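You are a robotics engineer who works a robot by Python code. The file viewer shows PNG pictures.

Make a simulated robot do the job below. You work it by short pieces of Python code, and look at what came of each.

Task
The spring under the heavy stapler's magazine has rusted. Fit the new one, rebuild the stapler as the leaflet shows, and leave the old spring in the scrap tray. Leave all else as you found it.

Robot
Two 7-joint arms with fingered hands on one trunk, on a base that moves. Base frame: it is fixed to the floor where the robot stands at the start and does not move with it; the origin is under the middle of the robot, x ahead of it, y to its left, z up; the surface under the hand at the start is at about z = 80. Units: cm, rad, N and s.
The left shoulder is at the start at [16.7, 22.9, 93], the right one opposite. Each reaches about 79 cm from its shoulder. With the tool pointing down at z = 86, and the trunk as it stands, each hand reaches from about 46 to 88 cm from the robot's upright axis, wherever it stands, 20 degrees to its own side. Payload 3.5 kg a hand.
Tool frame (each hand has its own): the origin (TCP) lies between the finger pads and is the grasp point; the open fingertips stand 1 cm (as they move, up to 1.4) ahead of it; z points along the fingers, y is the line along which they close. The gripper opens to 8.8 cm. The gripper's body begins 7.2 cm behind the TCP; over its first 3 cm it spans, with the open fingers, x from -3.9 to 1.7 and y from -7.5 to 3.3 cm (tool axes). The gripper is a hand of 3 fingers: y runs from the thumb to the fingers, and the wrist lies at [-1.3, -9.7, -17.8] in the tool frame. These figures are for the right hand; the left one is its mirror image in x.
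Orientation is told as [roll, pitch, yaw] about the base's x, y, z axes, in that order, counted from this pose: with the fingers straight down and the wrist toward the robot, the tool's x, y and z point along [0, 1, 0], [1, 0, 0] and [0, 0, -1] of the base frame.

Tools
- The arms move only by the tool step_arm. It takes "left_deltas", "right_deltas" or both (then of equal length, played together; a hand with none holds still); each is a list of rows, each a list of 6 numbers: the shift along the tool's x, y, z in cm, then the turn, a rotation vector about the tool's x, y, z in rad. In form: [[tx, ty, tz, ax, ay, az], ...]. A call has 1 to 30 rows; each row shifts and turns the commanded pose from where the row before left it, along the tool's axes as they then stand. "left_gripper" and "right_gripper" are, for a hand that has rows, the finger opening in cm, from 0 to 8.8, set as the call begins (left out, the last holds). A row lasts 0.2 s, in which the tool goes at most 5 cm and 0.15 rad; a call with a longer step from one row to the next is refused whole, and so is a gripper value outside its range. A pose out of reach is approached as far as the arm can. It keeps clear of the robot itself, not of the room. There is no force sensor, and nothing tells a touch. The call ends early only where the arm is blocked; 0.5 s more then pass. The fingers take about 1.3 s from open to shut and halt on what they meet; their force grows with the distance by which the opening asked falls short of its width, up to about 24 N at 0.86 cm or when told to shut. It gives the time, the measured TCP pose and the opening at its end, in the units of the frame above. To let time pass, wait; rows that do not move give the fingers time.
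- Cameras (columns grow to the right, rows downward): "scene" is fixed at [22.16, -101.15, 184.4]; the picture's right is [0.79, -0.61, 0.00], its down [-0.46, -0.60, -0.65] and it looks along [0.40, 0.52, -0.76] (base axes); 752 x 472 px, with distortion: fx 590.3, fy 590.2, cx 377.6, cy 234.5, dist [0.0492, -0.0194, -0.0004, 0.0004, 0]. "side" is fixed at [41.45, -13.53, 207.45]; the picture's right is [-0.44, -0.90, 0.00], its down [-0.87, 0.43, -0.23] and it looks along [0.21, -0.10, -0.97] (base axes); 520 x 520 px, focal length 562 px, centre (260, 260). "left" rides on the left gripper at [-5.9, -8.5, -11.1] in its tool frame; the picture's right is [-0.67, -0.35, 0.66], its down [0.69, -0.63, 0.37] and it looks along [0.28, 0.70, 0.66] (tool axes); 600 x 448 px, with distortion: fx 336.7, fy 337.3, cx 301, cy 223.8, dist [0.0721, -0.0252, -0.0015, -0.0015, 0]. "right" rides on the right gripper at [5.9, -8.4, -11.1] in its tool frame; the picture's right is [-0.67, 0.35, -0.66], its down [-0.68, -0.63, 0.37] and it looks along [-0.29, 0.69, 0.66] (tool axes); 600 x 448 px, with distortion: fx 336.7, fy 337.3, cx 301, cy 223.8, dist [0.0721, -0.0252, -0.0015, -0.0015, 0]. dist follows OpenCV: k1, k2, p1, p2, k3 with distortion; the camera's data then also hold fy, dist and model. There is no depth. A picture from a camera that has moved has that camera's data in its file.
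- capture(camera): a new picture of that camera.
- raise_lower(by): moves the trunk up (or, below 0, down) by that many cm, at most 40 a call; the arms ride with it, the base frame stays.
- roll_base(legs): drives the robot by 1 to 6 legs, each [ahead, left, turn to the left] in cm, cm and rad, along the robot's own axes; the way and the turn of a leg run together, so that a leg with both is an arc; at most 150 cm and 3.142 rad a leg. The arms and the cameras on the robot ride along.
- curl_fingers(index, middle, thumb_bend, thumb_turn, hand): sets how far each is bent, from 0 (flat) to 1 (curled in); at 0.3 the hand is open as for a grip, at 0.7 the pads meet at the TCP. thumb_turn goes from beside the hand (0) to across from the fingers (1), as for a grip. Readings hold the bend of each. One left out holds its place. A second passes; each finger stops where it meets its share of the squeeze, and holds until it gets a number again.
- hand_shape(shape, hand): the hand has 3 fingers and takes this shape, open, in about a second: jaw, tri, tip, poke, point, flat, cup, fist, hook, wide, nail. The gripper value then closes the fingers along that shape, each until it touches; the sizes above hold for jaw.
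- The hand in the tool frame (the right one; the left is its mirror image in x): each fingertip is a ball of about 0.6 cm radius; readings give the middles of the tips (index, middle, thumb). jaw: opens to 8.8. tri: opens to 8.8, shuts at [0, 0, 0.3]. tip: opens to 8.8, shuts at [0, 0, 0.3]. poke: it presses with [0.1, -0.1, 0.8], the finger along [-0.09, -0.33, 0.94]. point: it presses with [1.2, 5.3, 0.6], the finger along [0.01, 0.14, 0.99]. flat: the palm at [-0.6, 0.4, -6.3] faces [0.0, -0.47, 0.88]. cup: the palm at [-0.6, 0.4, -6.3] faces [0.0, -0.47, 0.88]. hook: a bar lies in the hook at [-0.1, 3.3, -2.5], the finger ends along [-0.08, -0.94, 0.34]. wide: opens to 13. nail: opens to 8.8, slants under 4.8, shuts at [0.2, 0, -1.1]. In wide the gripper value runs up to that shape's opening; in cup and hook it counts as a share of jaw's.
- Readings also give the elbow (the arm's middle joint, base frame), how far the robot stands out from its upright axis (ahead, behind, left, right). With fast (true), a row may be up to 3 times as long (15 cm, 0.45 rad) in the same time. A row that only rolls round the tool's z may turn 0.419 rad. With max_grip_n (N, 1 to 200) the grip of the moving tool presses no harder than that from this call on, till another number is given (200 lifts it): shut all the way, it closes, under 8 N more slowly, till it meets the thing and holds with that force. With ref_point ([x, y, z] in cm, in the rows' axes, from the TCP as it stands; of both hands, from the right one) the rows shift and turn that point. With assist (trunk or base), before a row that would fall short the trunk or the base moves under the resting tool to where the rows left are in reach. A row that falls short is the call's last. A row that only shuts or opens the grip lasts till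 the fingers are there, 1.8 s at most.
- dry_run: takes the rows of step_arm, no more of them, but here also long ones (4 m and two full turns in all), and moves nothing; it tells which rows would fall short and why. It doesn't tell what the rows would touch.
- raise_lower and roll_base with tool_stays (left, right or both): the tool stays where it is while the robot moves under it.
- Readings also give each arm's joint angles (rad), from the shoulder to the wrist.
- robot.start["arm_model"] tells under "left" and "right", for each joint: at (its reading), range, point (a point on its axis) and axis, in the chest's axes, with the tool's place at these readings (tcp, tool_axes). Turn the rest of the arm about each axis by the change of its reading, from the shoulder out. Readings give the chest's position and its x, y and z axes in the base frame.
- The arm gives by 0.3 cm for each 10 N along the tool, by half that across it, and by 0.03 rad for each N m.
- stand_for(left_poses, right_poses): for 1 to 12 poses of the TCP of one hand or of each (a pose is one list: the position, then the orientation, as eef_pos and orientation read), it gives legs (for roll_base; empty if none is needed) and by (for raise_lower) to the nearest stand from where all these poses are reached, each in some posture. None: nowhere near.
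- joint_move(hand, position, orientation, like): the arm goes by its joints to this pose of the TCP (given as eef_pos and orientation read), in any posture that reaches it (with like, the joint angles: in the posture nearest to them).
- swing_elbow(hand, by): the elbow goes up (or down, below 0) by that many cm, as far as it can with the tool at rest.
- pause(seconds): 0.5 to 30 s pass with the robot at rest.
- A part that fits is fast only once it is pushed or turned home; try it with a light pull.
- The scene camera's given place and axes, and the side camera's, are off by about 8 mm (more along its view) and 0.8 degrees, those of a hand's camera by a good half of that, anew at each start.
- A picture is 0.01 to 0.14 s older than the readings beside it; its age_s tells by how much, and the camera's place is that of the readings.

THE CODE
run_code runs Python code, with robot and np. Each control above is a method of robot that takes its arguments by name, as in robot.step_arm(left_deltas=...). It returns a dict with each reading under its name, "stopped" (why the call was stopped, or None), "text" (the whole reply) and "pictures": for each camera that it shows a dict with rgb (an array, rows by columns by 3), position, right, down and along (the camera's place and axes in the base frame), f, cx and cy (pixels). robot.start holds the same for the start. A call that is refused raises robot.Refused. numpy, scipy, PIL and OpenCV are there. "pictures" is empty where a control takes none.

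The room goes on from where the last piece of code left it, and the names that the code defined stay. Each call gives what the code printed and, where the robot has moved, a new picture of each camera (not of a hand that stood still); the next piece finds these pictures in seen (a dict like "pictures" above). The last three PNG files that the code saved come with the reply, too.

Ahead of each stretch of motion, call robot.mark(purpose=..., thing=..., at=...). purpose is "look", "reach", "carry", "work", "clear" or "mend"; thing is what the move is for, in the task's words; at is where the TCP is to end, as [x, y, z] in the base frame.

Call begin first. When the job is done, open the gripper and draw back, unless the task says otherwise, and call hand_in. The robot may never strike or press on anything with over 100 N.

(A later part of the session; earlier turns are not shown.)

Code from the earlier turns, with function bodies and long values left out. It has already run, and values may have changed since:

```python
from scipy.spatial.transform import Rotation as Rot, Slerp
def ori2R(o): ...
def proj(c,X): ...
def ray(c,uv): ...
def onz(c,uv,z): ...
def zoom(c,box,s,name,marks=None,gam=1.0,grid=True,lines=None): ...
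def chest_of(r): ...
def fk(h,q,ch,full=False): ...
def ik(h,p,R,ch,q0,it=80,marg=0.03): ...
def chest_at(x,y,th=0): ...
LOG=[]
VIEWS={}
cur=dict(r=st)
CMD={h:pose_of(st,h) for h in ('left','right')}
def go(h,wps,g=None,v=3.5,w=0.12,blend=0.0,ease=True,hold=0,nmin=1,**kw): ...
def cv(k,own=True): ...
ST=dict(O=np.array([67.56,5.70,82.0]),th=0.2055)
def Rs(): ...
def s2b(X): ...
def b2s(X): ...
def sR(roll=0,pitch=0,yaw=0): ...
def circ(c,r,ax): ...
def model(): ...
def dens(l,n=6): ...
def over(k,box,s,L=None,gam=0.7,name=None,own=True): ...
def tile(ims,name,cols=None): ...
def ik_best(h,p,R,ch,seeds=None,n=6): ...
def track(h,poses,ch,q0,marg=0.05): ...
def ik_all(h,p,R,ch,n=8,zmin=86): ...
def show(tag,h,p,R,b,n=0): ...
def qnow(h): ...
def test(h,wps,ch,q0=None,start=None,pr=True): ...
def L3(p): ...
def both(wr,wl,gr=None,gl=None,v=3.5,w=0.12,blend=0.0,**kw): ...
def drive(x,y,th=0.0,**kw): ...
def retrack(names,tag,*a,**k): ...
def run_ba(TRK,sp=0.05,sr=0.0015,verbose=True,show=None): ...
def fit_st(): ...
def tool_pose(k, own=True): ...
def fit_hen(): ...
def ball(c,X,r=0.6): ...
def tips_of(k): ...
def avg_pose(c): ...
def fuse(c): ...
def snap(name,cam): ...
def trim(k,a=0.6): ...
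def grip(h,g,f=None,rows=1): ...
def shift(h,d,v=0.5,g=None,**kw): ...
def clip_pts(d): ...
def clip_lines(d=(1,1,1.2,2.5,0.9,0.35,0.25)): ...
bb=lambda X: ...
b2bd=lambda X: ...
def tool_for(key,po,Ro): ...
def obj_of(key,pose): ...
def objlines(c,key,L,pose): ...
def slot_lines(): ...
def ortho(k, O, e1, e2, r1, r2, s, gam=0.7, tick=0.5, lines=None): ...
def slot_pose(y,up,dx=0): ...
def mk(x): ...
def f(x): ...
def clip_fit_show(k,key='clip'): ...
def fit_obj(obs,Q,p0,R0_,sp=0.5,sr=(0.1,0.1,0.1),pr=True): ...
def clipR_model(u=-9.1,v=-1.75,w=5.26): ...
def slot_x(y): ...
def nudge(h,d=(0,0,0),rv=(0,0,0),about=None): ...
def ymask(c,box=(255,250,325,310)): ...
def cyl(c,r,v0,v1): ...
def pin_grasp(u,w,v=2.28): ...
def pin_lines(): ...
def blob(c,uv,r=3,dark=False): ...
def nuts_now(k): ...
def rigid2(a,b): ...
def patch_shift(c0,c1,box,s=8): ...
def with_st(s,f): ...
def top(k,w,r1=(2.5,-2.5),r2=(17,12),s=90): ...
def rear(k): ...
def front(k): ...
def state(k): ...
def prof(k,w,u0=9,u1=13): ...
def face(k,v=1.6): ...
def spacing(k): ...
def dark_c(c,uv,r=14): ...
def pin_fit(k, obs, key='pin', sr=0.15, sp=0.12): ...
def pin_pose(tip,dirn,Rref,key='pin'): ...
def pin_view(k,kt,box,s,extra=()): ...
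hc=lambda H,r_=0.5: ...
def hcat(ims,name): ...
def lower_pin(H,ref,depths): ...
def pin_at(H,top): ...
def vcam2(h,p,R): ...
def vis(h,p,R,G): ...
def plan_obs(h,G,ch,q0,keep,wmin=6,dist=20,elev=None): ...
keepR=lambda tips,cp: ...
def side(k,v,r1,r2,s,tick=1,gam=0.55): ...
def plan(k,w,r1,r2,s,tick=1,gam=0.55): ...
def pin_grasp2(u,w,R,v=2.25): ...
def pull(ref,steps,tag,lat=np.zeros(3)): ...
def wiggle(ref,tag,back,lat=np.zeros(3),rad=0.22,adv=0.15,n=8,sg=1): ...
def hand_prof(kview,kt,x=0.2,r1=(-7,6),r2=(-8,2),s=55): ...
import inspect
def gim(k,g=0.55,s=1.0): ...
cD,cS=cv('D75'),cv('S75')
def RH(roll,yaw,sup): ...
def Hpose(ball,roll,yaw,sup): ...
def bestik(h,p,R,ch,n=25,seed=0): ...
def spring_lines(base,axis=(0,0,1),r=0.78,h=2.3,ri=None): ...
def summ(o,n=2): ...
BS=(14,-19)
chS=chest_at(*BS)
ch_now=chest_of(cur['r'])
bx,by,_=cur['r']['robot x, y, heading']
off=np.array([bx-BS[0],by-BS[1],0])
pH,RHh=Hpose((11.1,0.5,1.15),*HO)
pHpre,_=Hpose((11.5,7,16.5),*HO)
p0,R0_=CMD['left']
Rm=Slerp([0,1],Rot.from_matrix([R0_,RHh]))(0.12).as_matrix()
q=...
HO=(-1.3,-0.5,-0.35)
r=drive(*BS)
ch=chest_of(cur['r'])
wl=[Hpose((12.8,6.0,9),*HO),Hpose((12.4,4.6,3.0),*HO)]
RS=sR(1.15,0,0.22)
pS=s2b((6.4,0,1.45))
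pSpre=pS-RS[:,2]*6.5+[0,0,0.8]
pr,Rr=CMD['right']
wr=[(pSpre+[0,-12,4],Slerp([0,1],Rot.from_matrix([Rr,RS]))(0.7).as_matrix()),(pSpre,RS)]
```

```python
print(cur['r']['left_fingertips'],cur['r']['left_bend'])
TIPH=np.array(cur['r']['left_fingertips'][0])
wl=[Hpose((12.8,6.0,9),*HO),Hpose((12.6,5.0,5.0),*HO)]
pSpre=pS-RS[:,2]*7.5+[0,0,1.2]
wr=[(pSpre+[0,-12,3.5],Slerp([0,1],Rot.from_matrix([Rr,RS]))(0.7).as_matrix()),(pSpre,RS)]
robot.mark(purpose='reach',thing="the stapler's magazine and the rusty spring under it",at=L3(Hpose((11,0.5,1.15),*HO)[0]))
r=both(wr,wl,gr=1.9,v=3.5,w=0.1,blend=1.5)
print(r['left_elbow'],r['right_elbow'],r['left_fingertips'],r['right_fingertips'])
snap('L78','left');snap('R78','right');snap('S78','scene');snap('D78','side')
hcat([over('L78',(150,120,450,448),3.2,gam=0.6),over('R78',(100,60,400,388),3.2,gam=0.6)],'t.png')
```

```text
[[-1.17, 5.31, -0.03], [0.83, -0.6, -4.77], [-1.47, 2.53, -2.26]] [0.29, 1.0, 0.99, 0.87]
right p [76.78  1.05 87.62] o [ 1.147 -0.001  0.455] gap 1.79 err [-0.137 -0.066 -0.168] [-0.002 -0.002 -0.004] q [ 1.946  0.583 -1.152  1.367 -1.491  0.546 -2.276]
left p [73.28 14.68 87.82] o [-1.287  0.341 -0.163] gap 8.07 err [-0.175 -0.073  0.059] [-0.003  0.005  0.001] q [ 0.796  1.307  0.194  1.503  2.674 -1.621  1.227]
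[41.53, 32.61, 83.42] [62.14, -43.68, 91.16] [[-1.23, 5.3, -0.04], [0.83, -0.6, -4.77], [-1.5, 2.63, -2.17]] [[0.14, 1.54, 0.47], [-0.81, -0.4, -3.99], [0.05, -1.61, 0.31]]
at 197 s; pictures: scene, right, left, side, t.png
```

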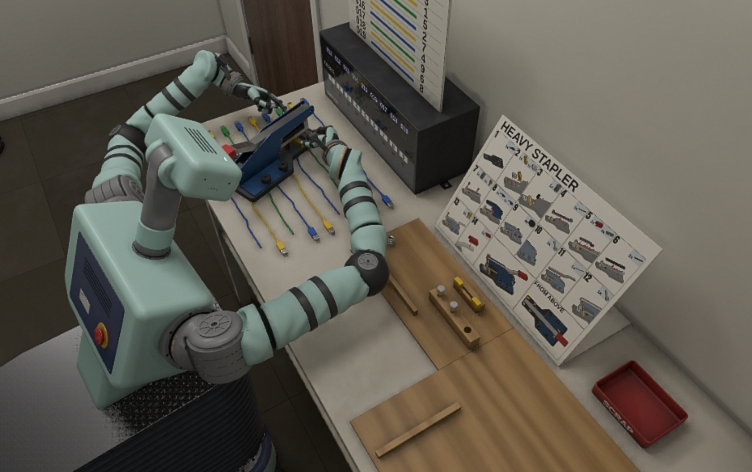

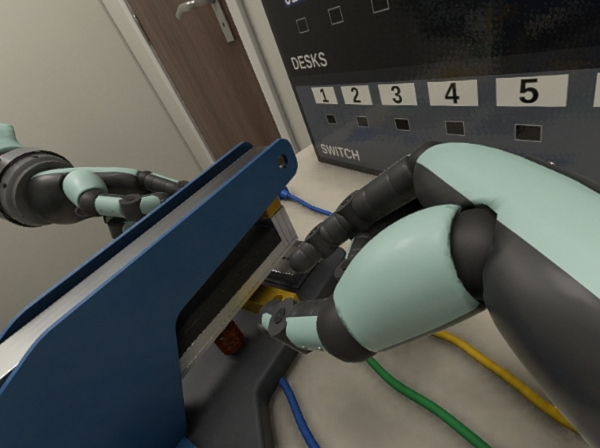

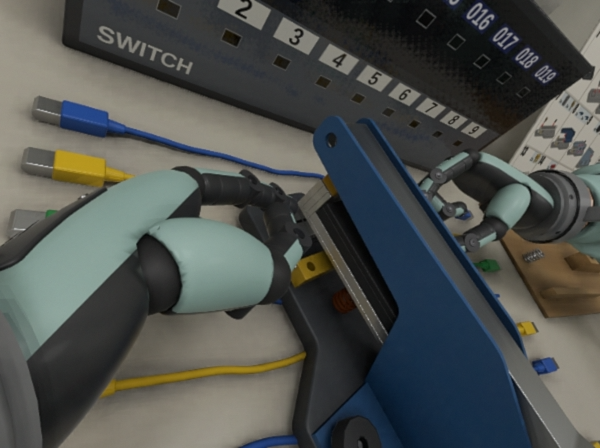

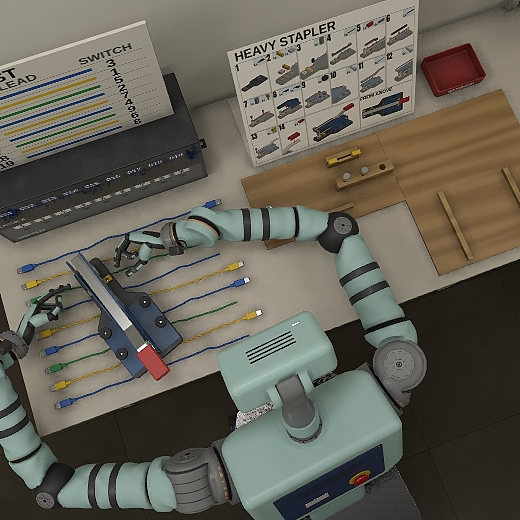

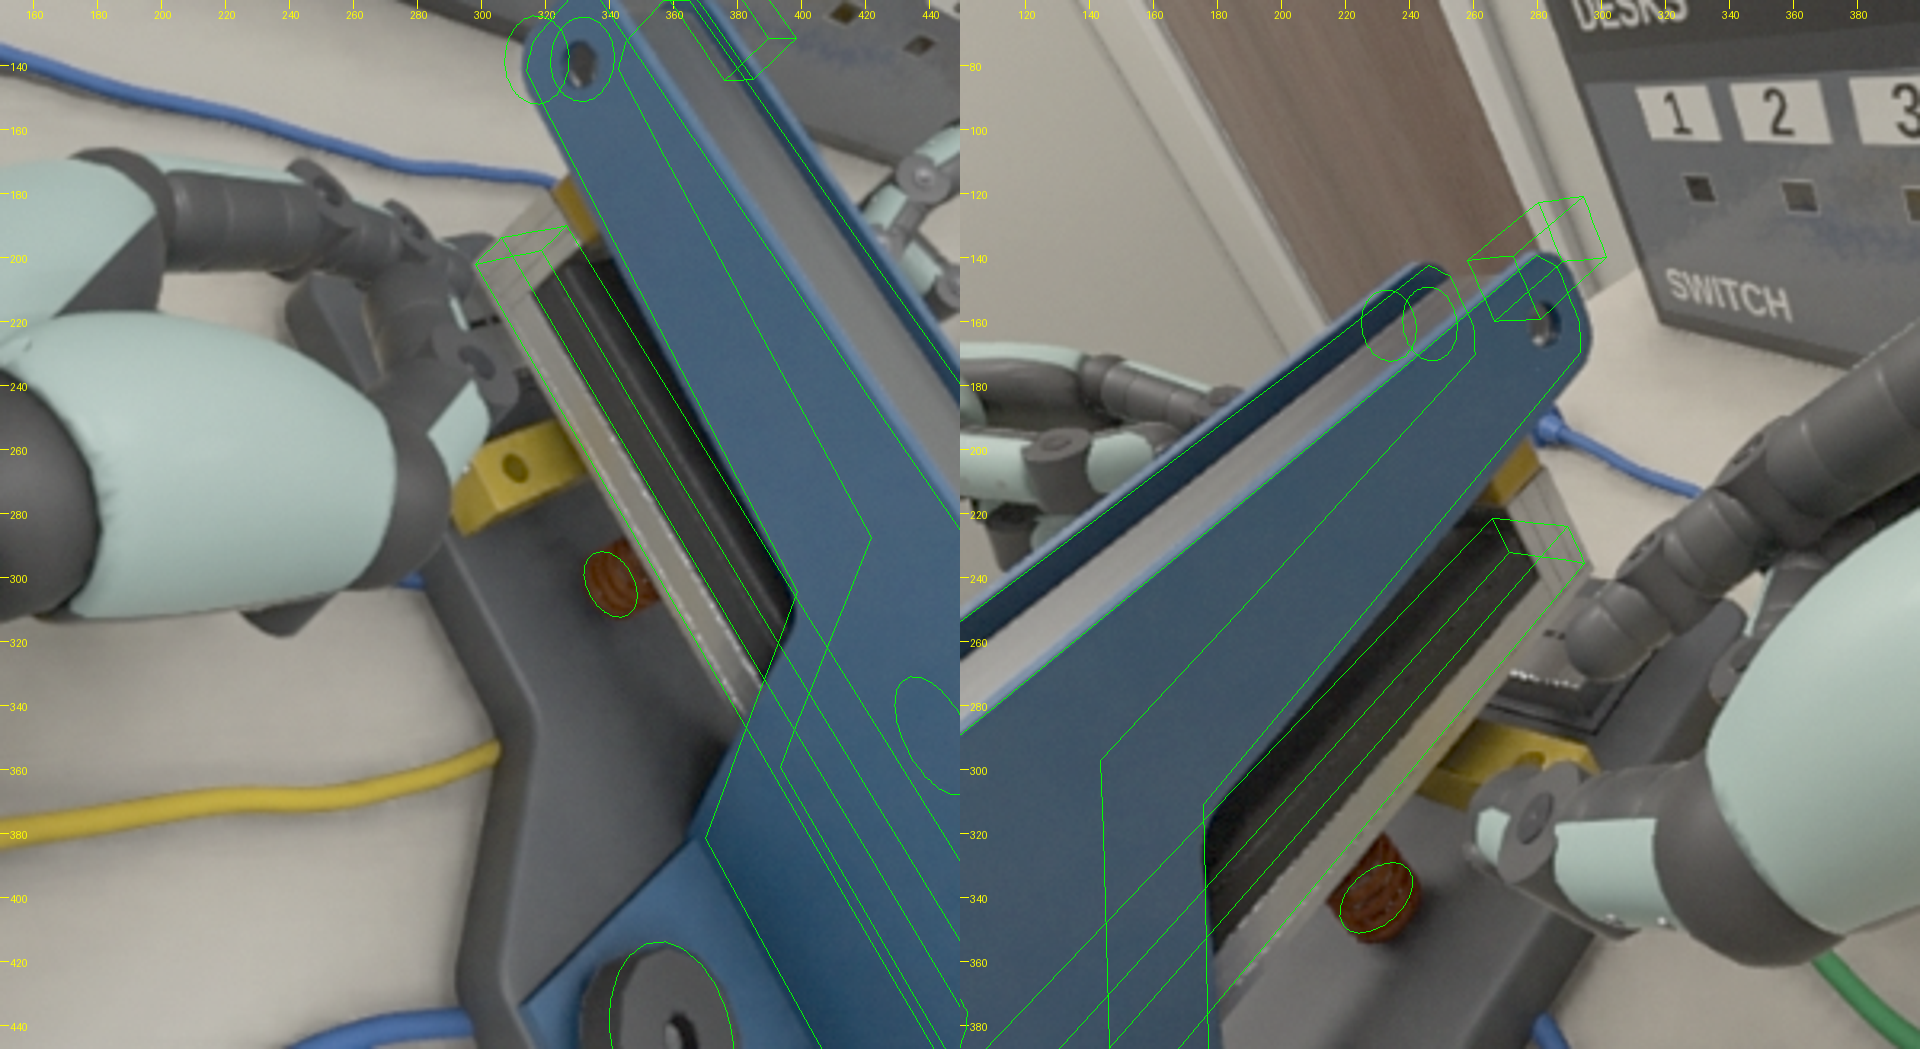

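```python
ims=[plan('L78',1.15,(4,16),(-4,5),52),plan('L78',0.65,(4,16),(-4,5),52),plan('R78',1.15,(4,16),(-4,5),52),plan('R78',0.65,(4,16),(-4,5),52),plan('L78',-0.25,(4,16),(-4,5),52),plan('R78',-0.25,(4,16),(-4,5),52)]
tile(ims,'t.png',3)
hcat([side('L78',1.15,(1,16),(-1,8),62),side('R78',-1.15,(1,16),(-1,8),62)],'t2.png')
ch=chest_of(cur['r'])
def seg_d(a,b,p):
    t=np.clip((p-a)@(b-a)/((b-a)@(b-a)),0,1); return np.linalg.norm(a+t*(b-a)-p)
def table_clear(h,q,ch):
    pts=fk(h,q,ch,True)[3]; a,b=pts[3],pts[5]; o=[]
    for t in np.linspace(0,1,30):
        p=a+t*(b-a); xe=47.6+(p[1]+12.7)*0.112; dx=max(0,xe-p[0]); dy=max(0,p[1]-33.5); o.append(np.linalg.norm([dx,dy,p[2]-80]))
    return round(min(o),1),a.round(1),b.round(1)
q=qnow('left'); print(table_clear('left',q,ch))
for ho in [HO,(-1.3,-0.5,-0.5),(-1.25,-0.4,-0.5)]:
    q1,e,a=ik('left',*Hpose((11,0.5,1.0),*ho),ch,q); print(ho,q1.round(2),table_clear('left',q1,ch))
    qq=q1.copy()
    for i in range(12):
        qq[4]+=0.05; qq,e,a=ik('left',*Hpose((11,0.5,1.0),*ho),ch,qq)
        if i%4==3: print('   ',qq.round(2),table_clear('left',qq,ch))
```

```text
(np.float64(7.4), array([41.6, 32.8, 83.2]), array([67.8, 33.3, 94.9]))
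(-1.3, -0.5, -0.35) [ 0.76  1.2   0.15  1.65  2.5  -1.47  1.22] (np.float64(4.0), array([41.5, 31.8, 80. ]), array([68. , 28.5, 90.6]))
    [ 0.75  1.24  0.12  1.65  2.52 -1.43  1.18] (np.float64(4.6), array([41.3, 32.2, 80.7]), array([68. , 28.5, 90.6]))
    [ 0.74  1.27  0.09  1.65  2.55 -1.4   1.15] (np.float64(5.1), array([41.1, 32.5, 81.5]), array([68. , 28.5, 90.6]))
    [ 0.74  1.3   0.06  1.65  2.58 -1.36  1.11] (np.float64(5.6), array([40.8, 32.9, 82.4]), array([68. , 28.5, 90.6]))
(-1.3, -0.5, -0.5) [ 0.81  1.3   0.06  1.65  2.53 -1.48  1.37] (np.float64(6.3), array([41.9, 32.5, 82.7]), array([68.4, 27.7, 92.7]))
    [ 0.8   1.33  0.04  1.65  2.55 -1.44  1.34] (np.float64(6.8), array([41.7, 32.8, 83.5]), array([68.4, 27.7, 92.7]))
    [ 0.8   1.36  0.01  1.65  2.57 -1.41  1.3 ] (np.float64(7.4), array([41.5, 33.1, 84.3]), array([68.4, 27.7, 92.7]))
    [ 0.8   1.4  -0.03  1.65  2.6  -1.37  1.27] (np.float64(8.0), array([41.3, 33.3, 85.2]), array([68.4, 27.7, 92.7]))
(-1.25, -0.4, -0.5) [ 0.73  1.35  0.1   1.76  2.4  -1.34  1.44] (np.float64(7.7), array([40.5, 33.3, 83.7]), array([66.5, 26.2, 93.5]))
    [ 0.73  1.38  0.08  1.76  2.42 -1.3   1.41] (np.float64(8.2), array([40.3, 33.6, 84.5]), array([66.5, 26.2, 93.5]))
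    [ 0.72  1.41  0.05  1.76  2.44 -1.26  1.38] (np.float64(8.7), array([40. , 33.8, 85.3]), array([66.5, 26.2, 93.5]))
    [ 0.72  1.45  0.02  1.76  2.47 -1.23  1.34] (np.float64(9.3), array([39.8, 34. , 86.2]), array([66.5, 26.2, 93.5]))
at 197 s; pictures: t.png, t2.png
```

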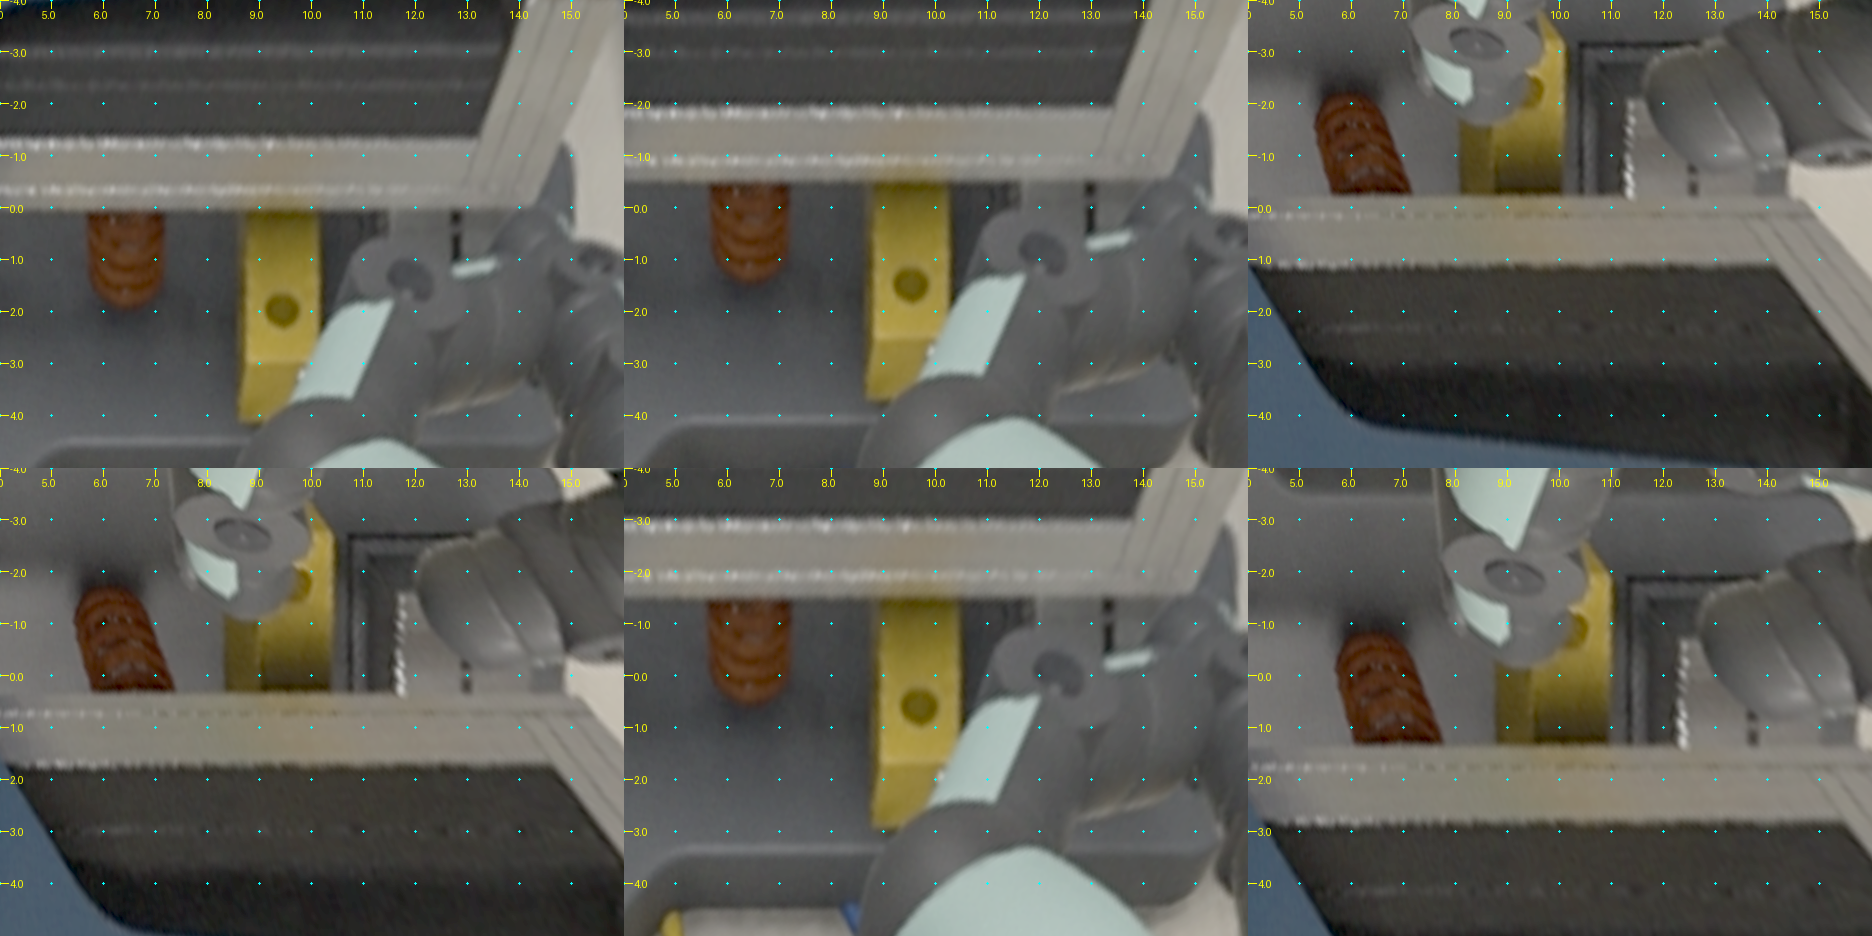

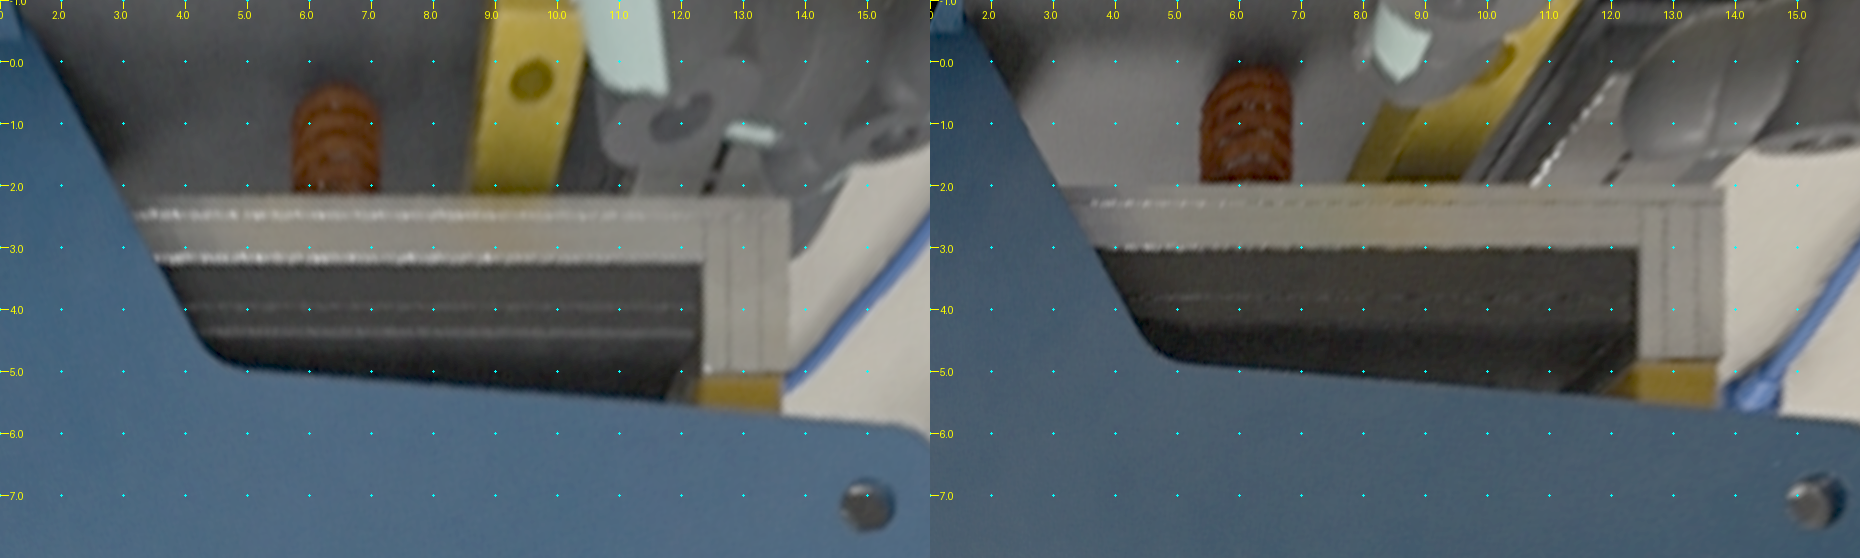

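```python
n0=nuts_now('D78'); print(n0)
r=robot.swing_elbow(hand='left',by=7); cur['r']=r; print(r['left_elbow'],r['left_joint angles'],r['stopped'])
snap('L79','left'); trim('L79',1)
HO=(-1.28,-0.47,-0.42); TIPH=np.array(cur['r']['left_fingertips'][0])
ch=chest_of(cur['r']); q=test('left',[Hpose((10.95,0.35,1.15),*HO)],ch); print(table_clear('left',q,ch))
if table_clear('left',q,ch)[0]>6.5:
    r=go('left',[Hpose((12.0,3.6,2.3),*HO),Hpose((11.5,2.3,1.55),*HO)],v=1.2,blend=0.6,hold=1)
    snap('L80','left'); snap('R80','right')
    def ballH(k):
        p,R=tool_pose(k); return b2s(p+R@np.array(VIEWS[k]['reading']['left_fingertips'][0]))
    print(ballH('L80'),r['left_elbow'],table_clear('left',qnow('left'),chest_of(r)))
    b=ballH('L80'); cL=cv('L80')
    hcat([zoom(cL,(200,120,400,340),4.5,None,marks=proj(cL,s2b(b)),gam=0.55),zoom(cv('R80'),(100,140,320,360),4.5,None,marks=proj(cv('R80'),s2b(b)),gam=0.55)],'t.png')
```

```text
[[68.893  0.483 83.4  ]
 [63.261 -0.879 83.4  ]
 [66.436 10.977 83.4  ]
 [60.713  9.615 83.4  ]]
[40.04, 34.03, 87.75] [0.766, 1.487, 0.009, 1.496, 2.838, -1.44, 1.018] None
trim left [-0.18 -0.06  0.01] [-2.1  5.1  1.6]
   left [72.9  9.6 84.2] q [ 0.75  1.47 -0.08  1.68  2.64 -1.2   1.09] el [40. 34. 87.] miss 0.00
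(np.float64(9.1), array([40. , 33.9, 87. ]), array([67.5, 27.5, 92. ]))
left p [73.03 11.61 84.56] o [-1.254  0.396 -0.109] gap 8.07 err [ 0.015  0.021 -0.047] [-0.001 -0.005 -0.006] q [ 0.707  1.407  0.068  1.646  2.623 -1.349  1.155]
[11.452  2.25   1.501] [39.81, 33.69, 85.17] (np.float64(8.4), array([39.8, 33.7, 85.1]), array([67.2, 29.4, 92.7]))
at 199 s; pictures: scene, left, side, t.png
```

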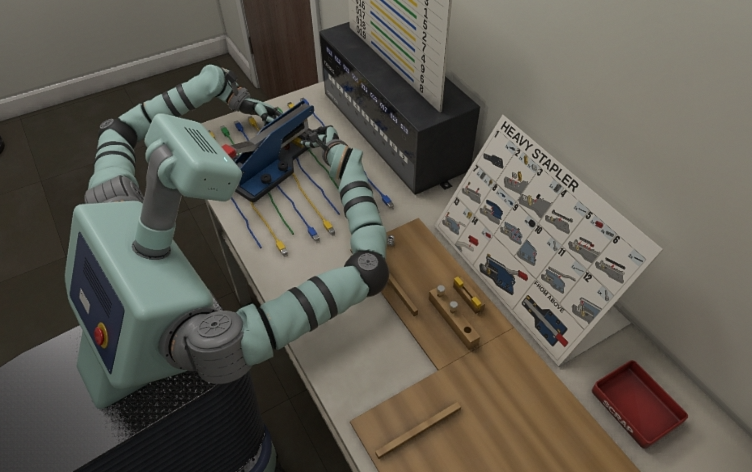

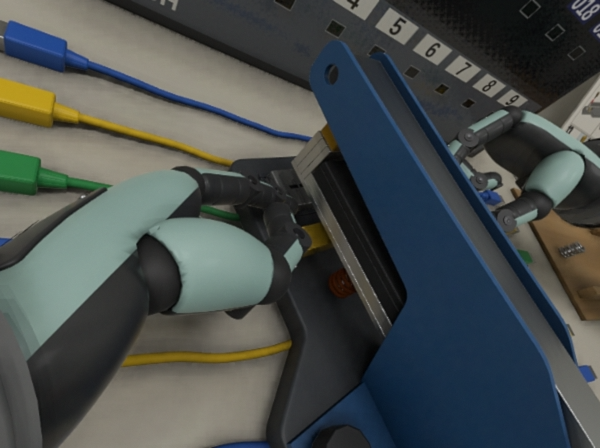

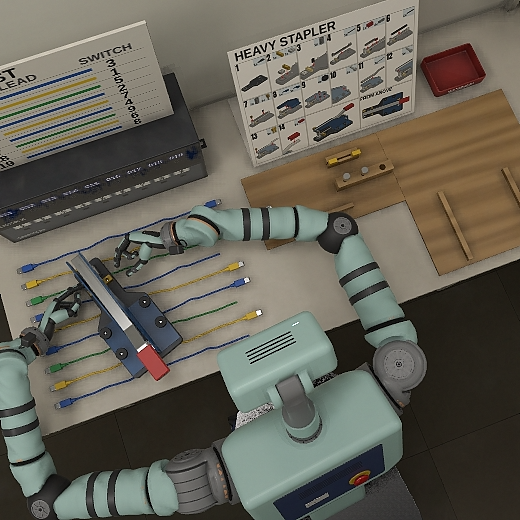

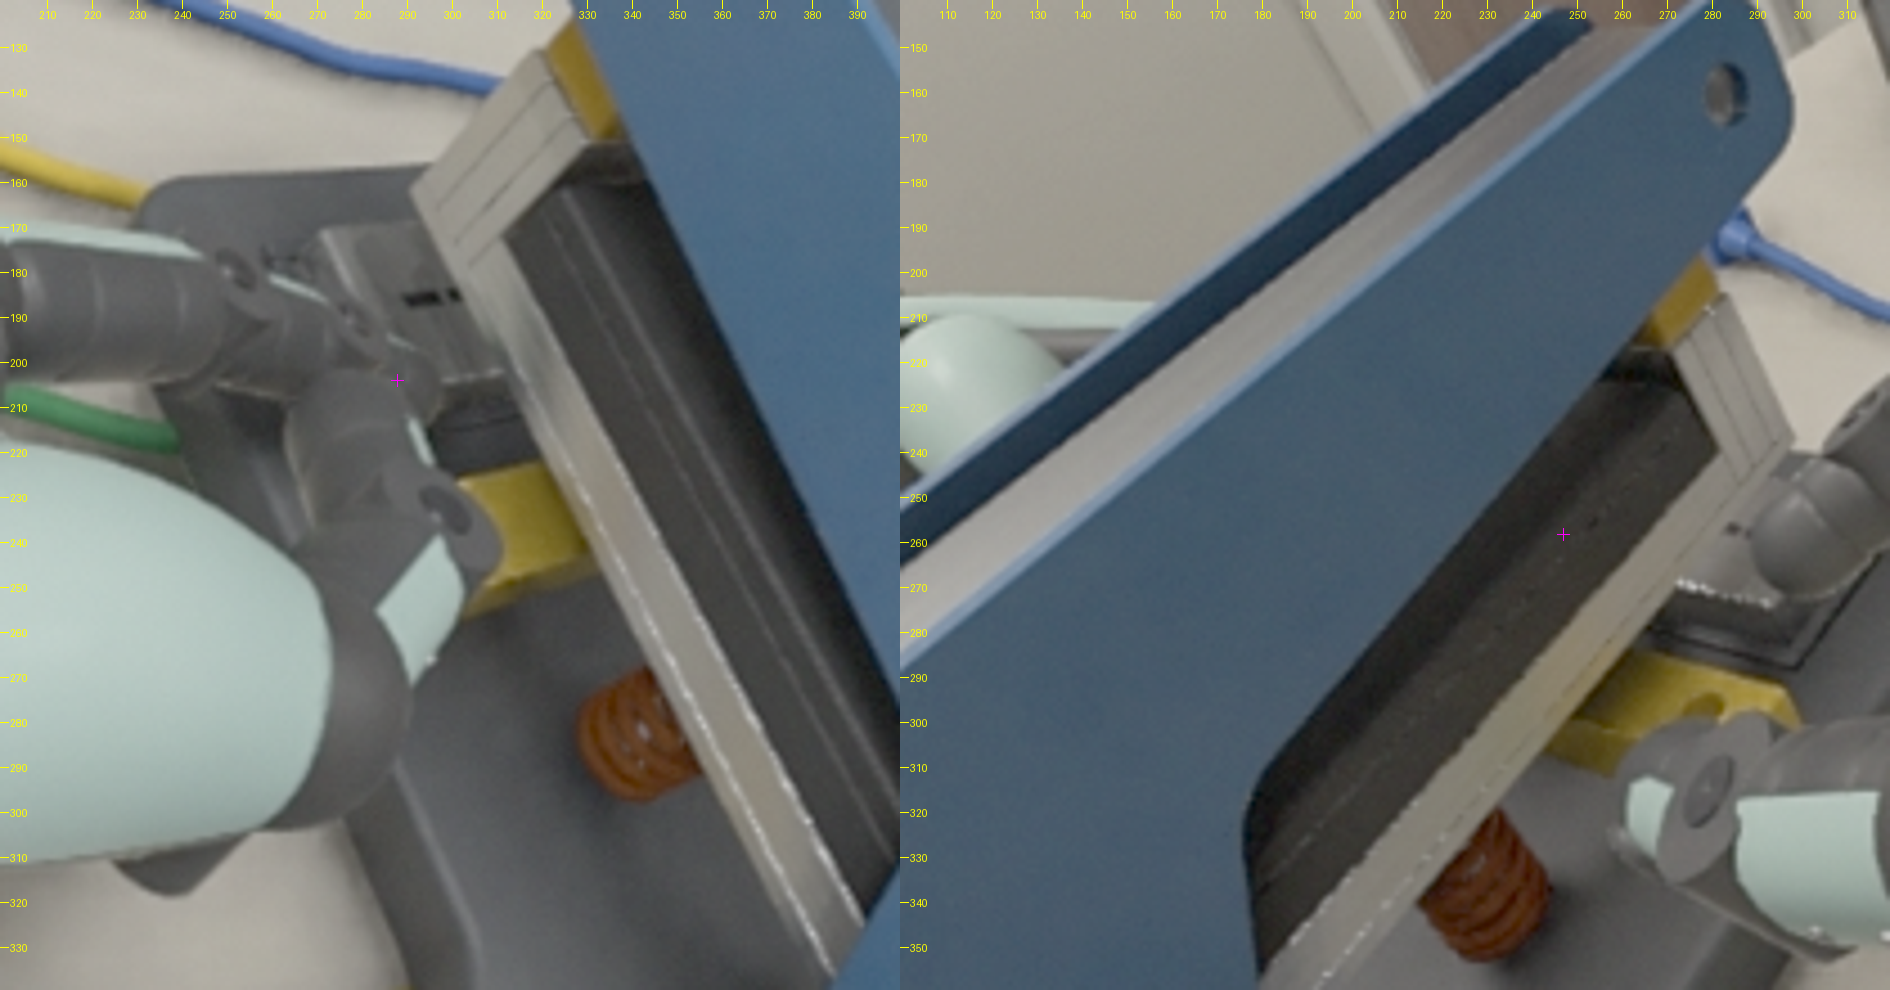

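```python
r=go('left',[Hpose((11.15,1.4,1.25),*HO),Hpose((10.98,0.45,1.13),*HO)],v=0.5,blend=0.5,hold=1)
snap('L81','left'); snap('R81','right')
BOX={'nose':(272,205,300,245),'guide':(250,280,290,300),'cheek':(268,145,300,175),'anvil':(268,262,290,285),'spring':(215,320,245,355),'lever':(225,135,262,165)}
def chk(k0,k1,B=None): print({n:patch_shift(VIEWS[k0],VIEWS[k1],b).tolist() for n,b in (B or BOX).items()})
chk('R80','R81'); print(ballH('L81'),r['left_fingertips'],r['left_elbow'])
def pair(kL,kR,bl=(200,120,400,340),br=(140,120,360,360),marks=None,name='t.png'):
    cL,cR=cv(kL),cv(kR); mk=lambda c: None if marks is None else proj(c,s2b(np.array(marks)))
    hcat([zoom(cL,bl,980/(bl[3]-bl[1]),None,marks=mk(cL),gam=0.55),zoom(cR,br,980/(br[3]-br[1]),None,marks=mk(cR),gam=0.55)],name)
pair('L81','R81',marks=ballH('L81'))
```

```text
left p [72.89  9.66 84.16] o [-1.254  0.396 -0.109] gap 8.07 err [-0.058 -0.009 -0.027] [-0.001 -0.005 -0.006] q [ 0.726  1.396  0.037  1.698  2.569 -1.292  1.178]
{'nose': [-0.03, -0.04, 1.0], 'guide': [-0.07, -0.05, 0.97], 'cheek': [0.02, -0.16, 0.99], 'anvil': [0.48, -0.75, 0.89], 'spring': [-0.09, -0.02, 0.96], 'lever': [-0.26, -0.22, 0.99]}
[10.974  0.342  1.155] [[-1.23, 5.3, -0.04], [0.83, -0.6, -4.77], [-1.5, 2.63, -2.17]] [40.29, 33.35, 84.75]
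at 201 s; pictures: scene, left, side, t.png
```

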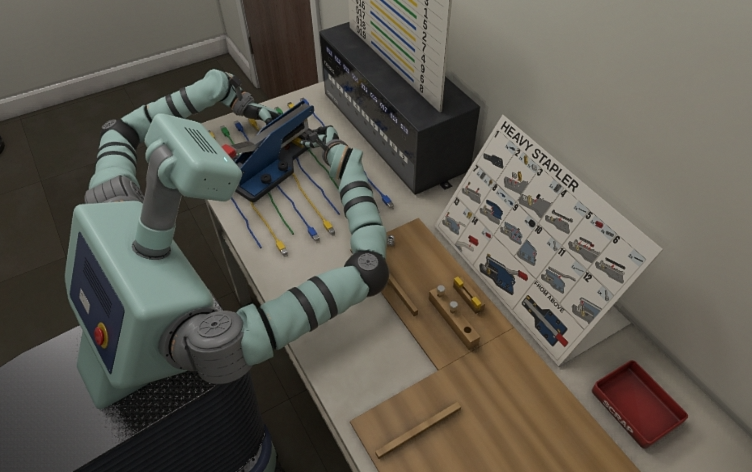

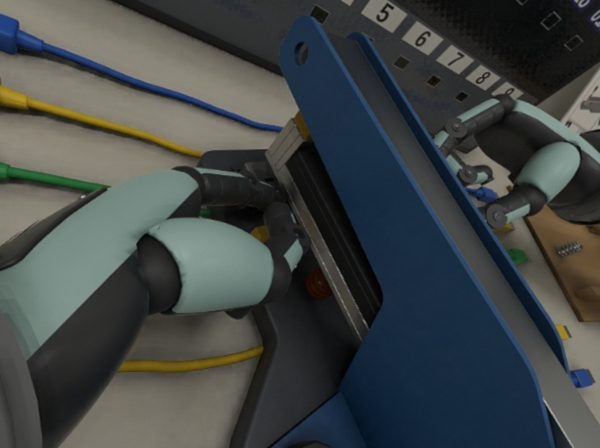

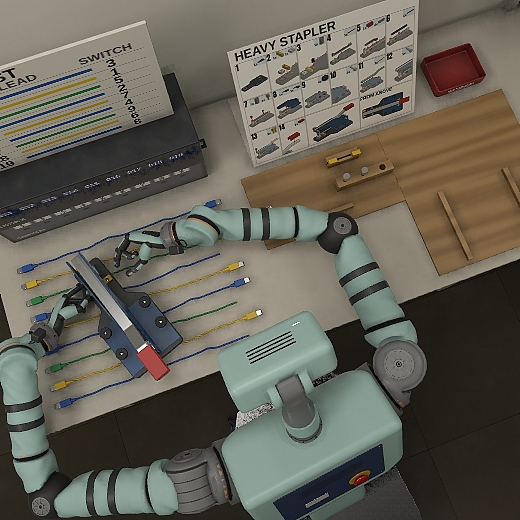

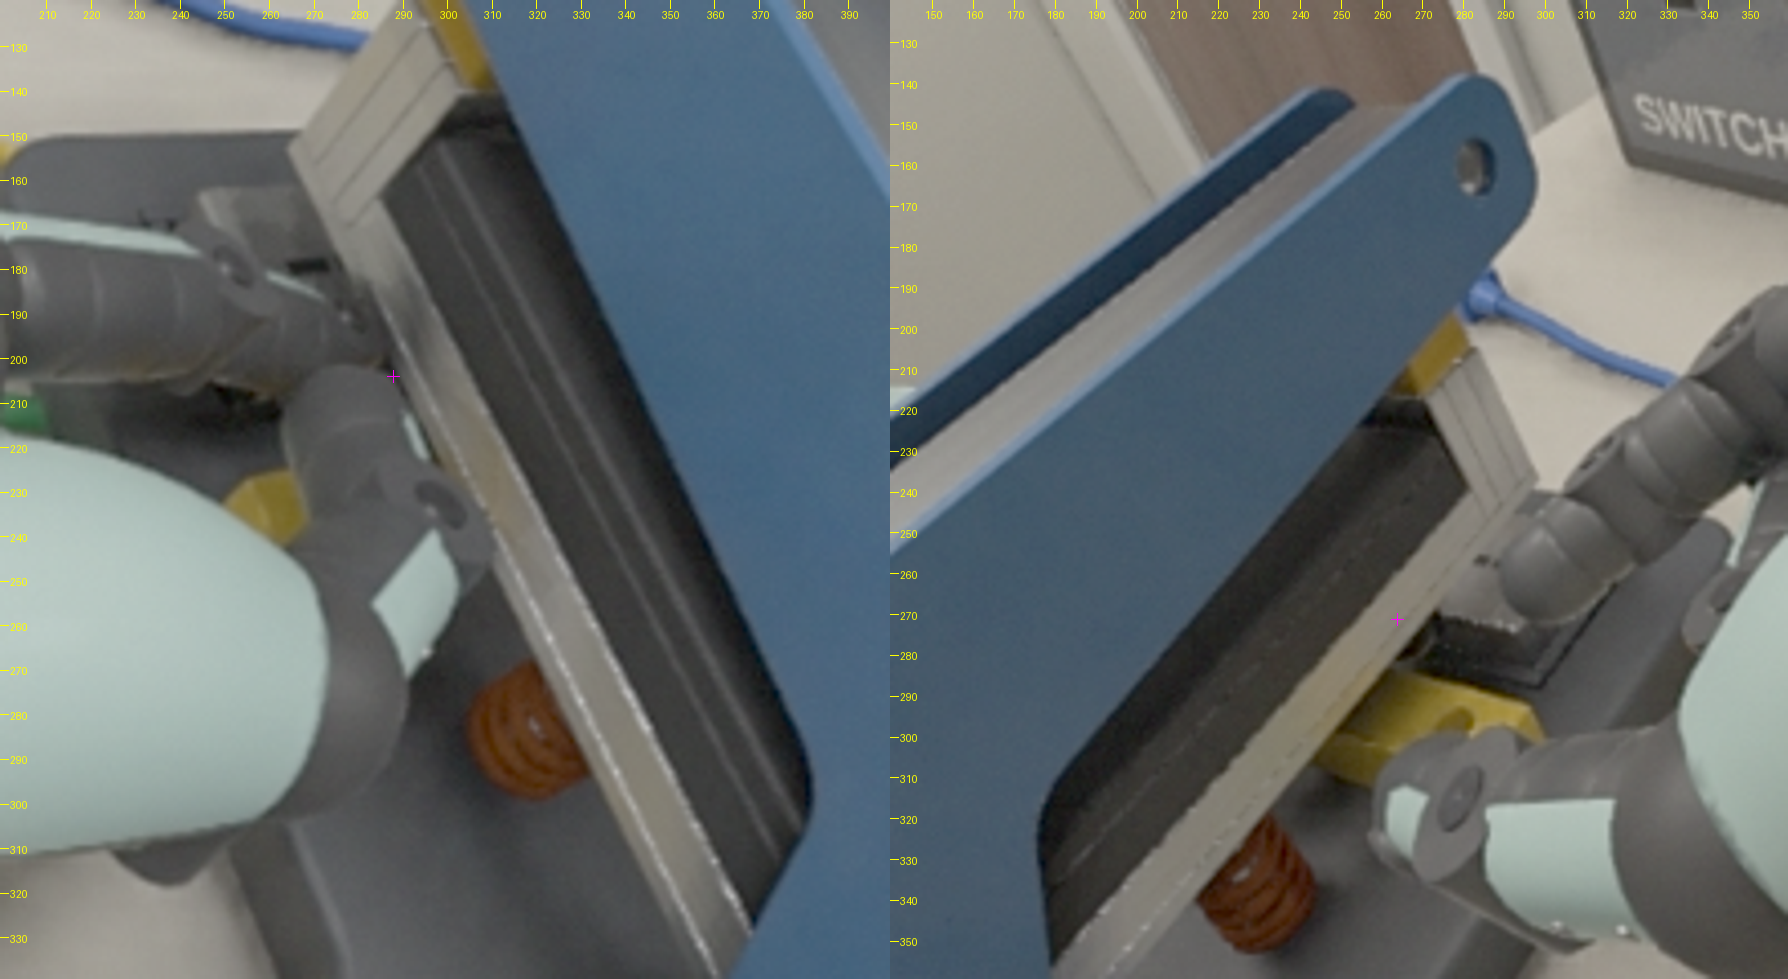

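```python
robot.mark(purpose='work',thing="the stapler's magazine",at=L3(Hpose((10.7,0.3,4.4),*HO)[0]))
r=go('left',[Hpose((10.98,0.35,1.4),*HO),Hpose((10.98,0.33,2.1),*HO)],v=0.3,blend=0.3,hold=1)
snap('L82','left'); snap('R82','right')
chk('R81','R82'); print(ballH('L82'),r['left_fingertips'],r['left_elbow'])
pair('L82','R82',marks=ballH('L82'))
```

```text
left p [72.95  9.53 85.03] o [-1.253  0.404 -0.11 ] gap 0.02 err [-0.027 -0.022 -0.127] [ 0.001  0.003 -0.007] q [ 0.744  1.414  0.035  1.698  2.583 -1.299  1.199]
{'nose': [-0.93, -3.44, 0.94], 'guide': [-3.52, -0.86, 0.92], 'cheek': [0.18, 0.13, 0.93], 'anvil': [-4.38, -1.26, 0.96], 'spring': [-2.08, -2.94, 0.96], 'lever': [-8.0, -8.0, 0.19]}
[10.985  0.184  1.806] [[-1.13, 5.36, 0.02], [0.83, -0.6, -4.77], [-1.5, 2.63, -2.17]] [40.28, 33.46, 85.52]
at 203 s; pictures: scene, left, side, t.png
```

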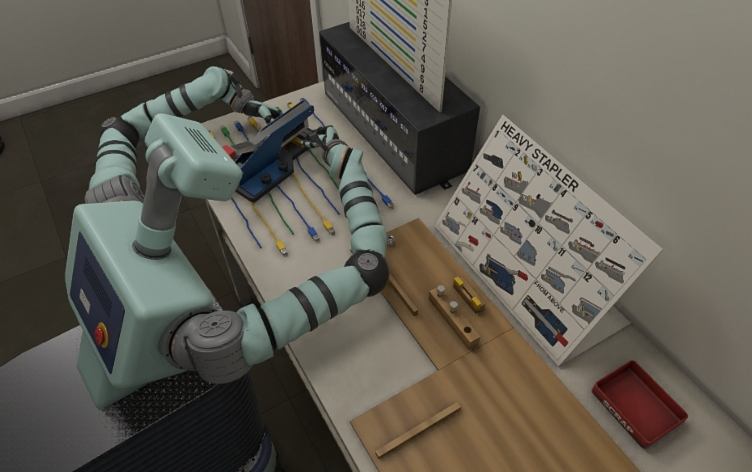

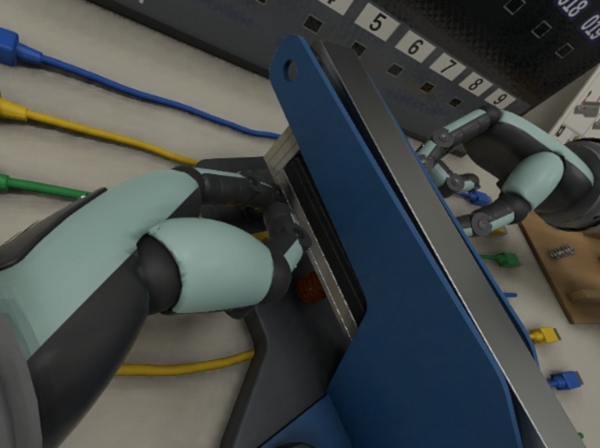

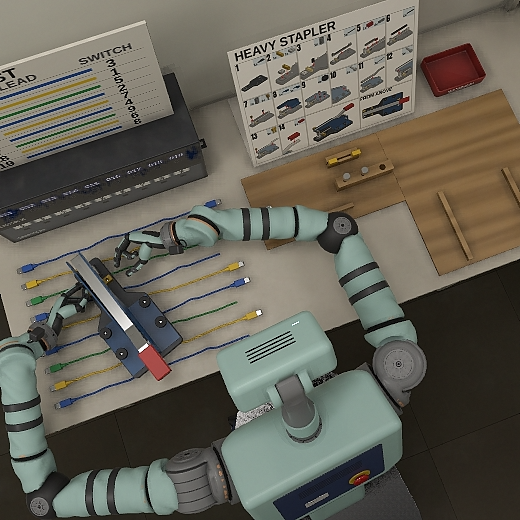

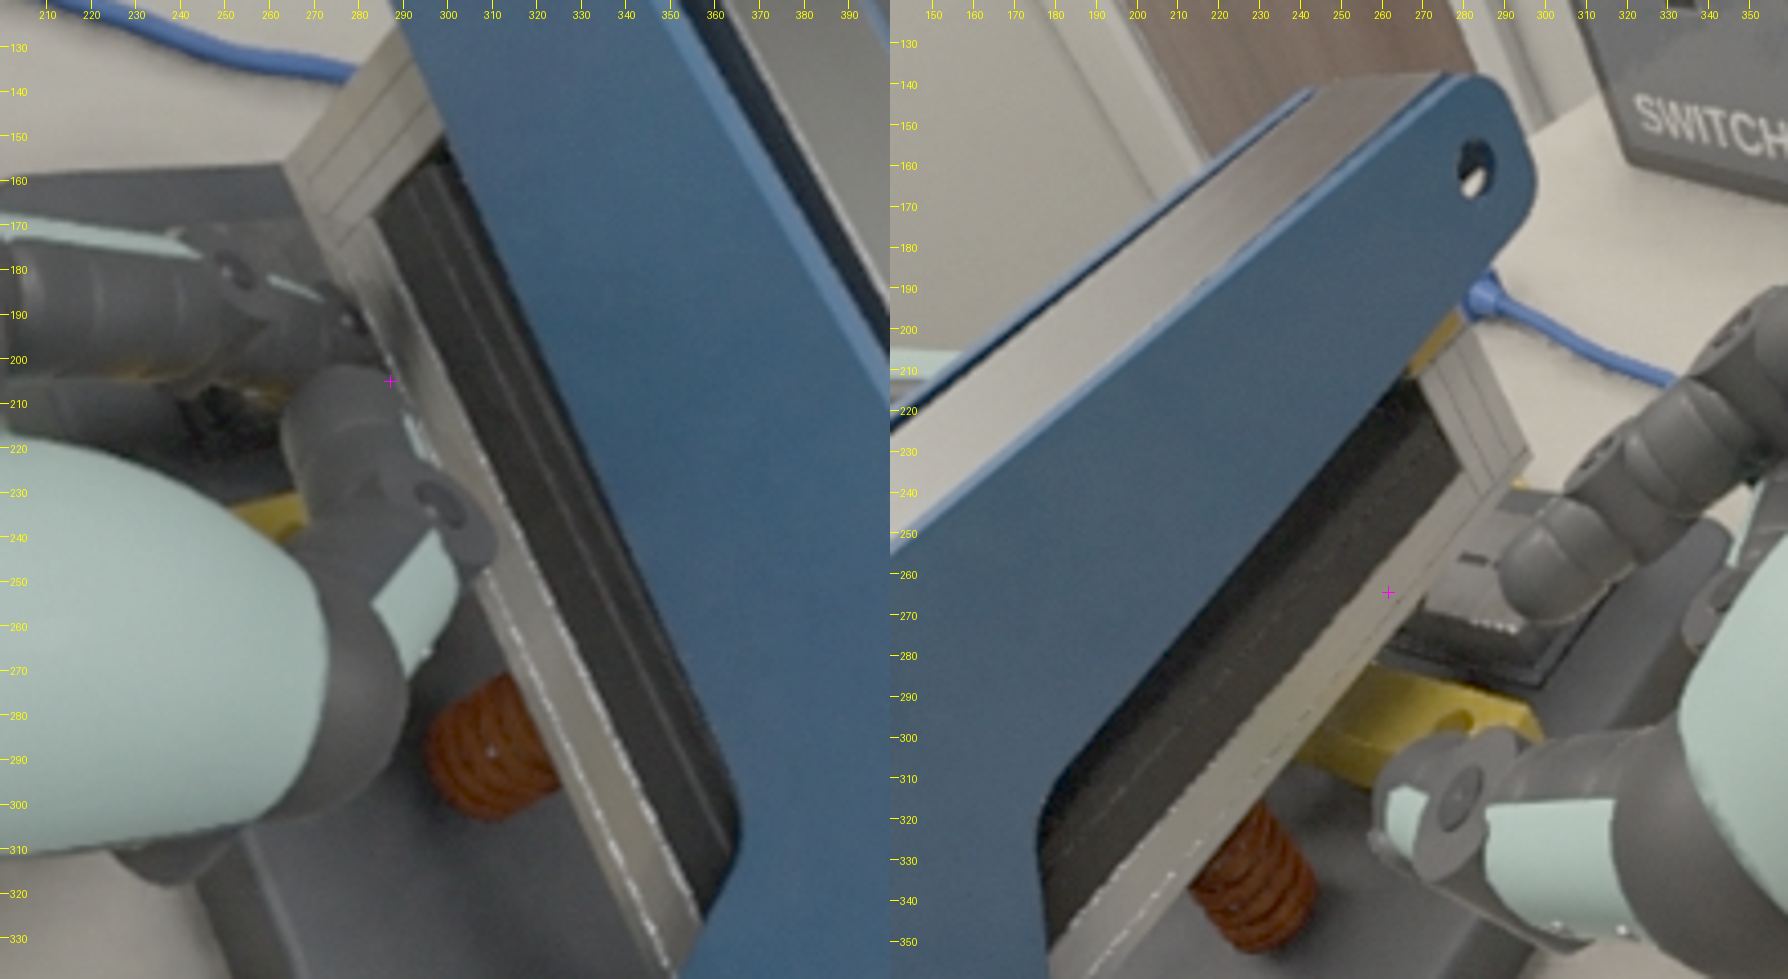

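```python
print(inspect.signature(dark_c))
def onw(k,uv,w): return b2s(onz(cv(k),np.array(uv,float),ST['O'][2]+w))
def onu(k,uv,u):
    c=cv(k); o=b2s(c['position']); d=Rs().T@ray(c,np.array(uv,float)); return o+d*(u-o[0])/d[0]
def onv(k,uv,v):
    c=cv(k); o=b2s(c['position']); d=Rs().T@ray(c,np.array(uv,float)); return o+d*(v-o[1])/d[1]
hcat([zoom(cv('L82'),(250,25,370,195),5.7,None,gam=0.5),zoom(cv('R82'),(220,120,320,260),7,None,gam=0.5)],'t.png')
hcat([zoom(cv('L81'),(250,5,370,175),5.7,None,gam=0.5),zoom(cv('R81'),(220,120,320,260),7,None,gam=0.5)],'t2.png')
```

```text
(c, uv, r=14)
at 203 s; pictures: t.png, t2.png
```

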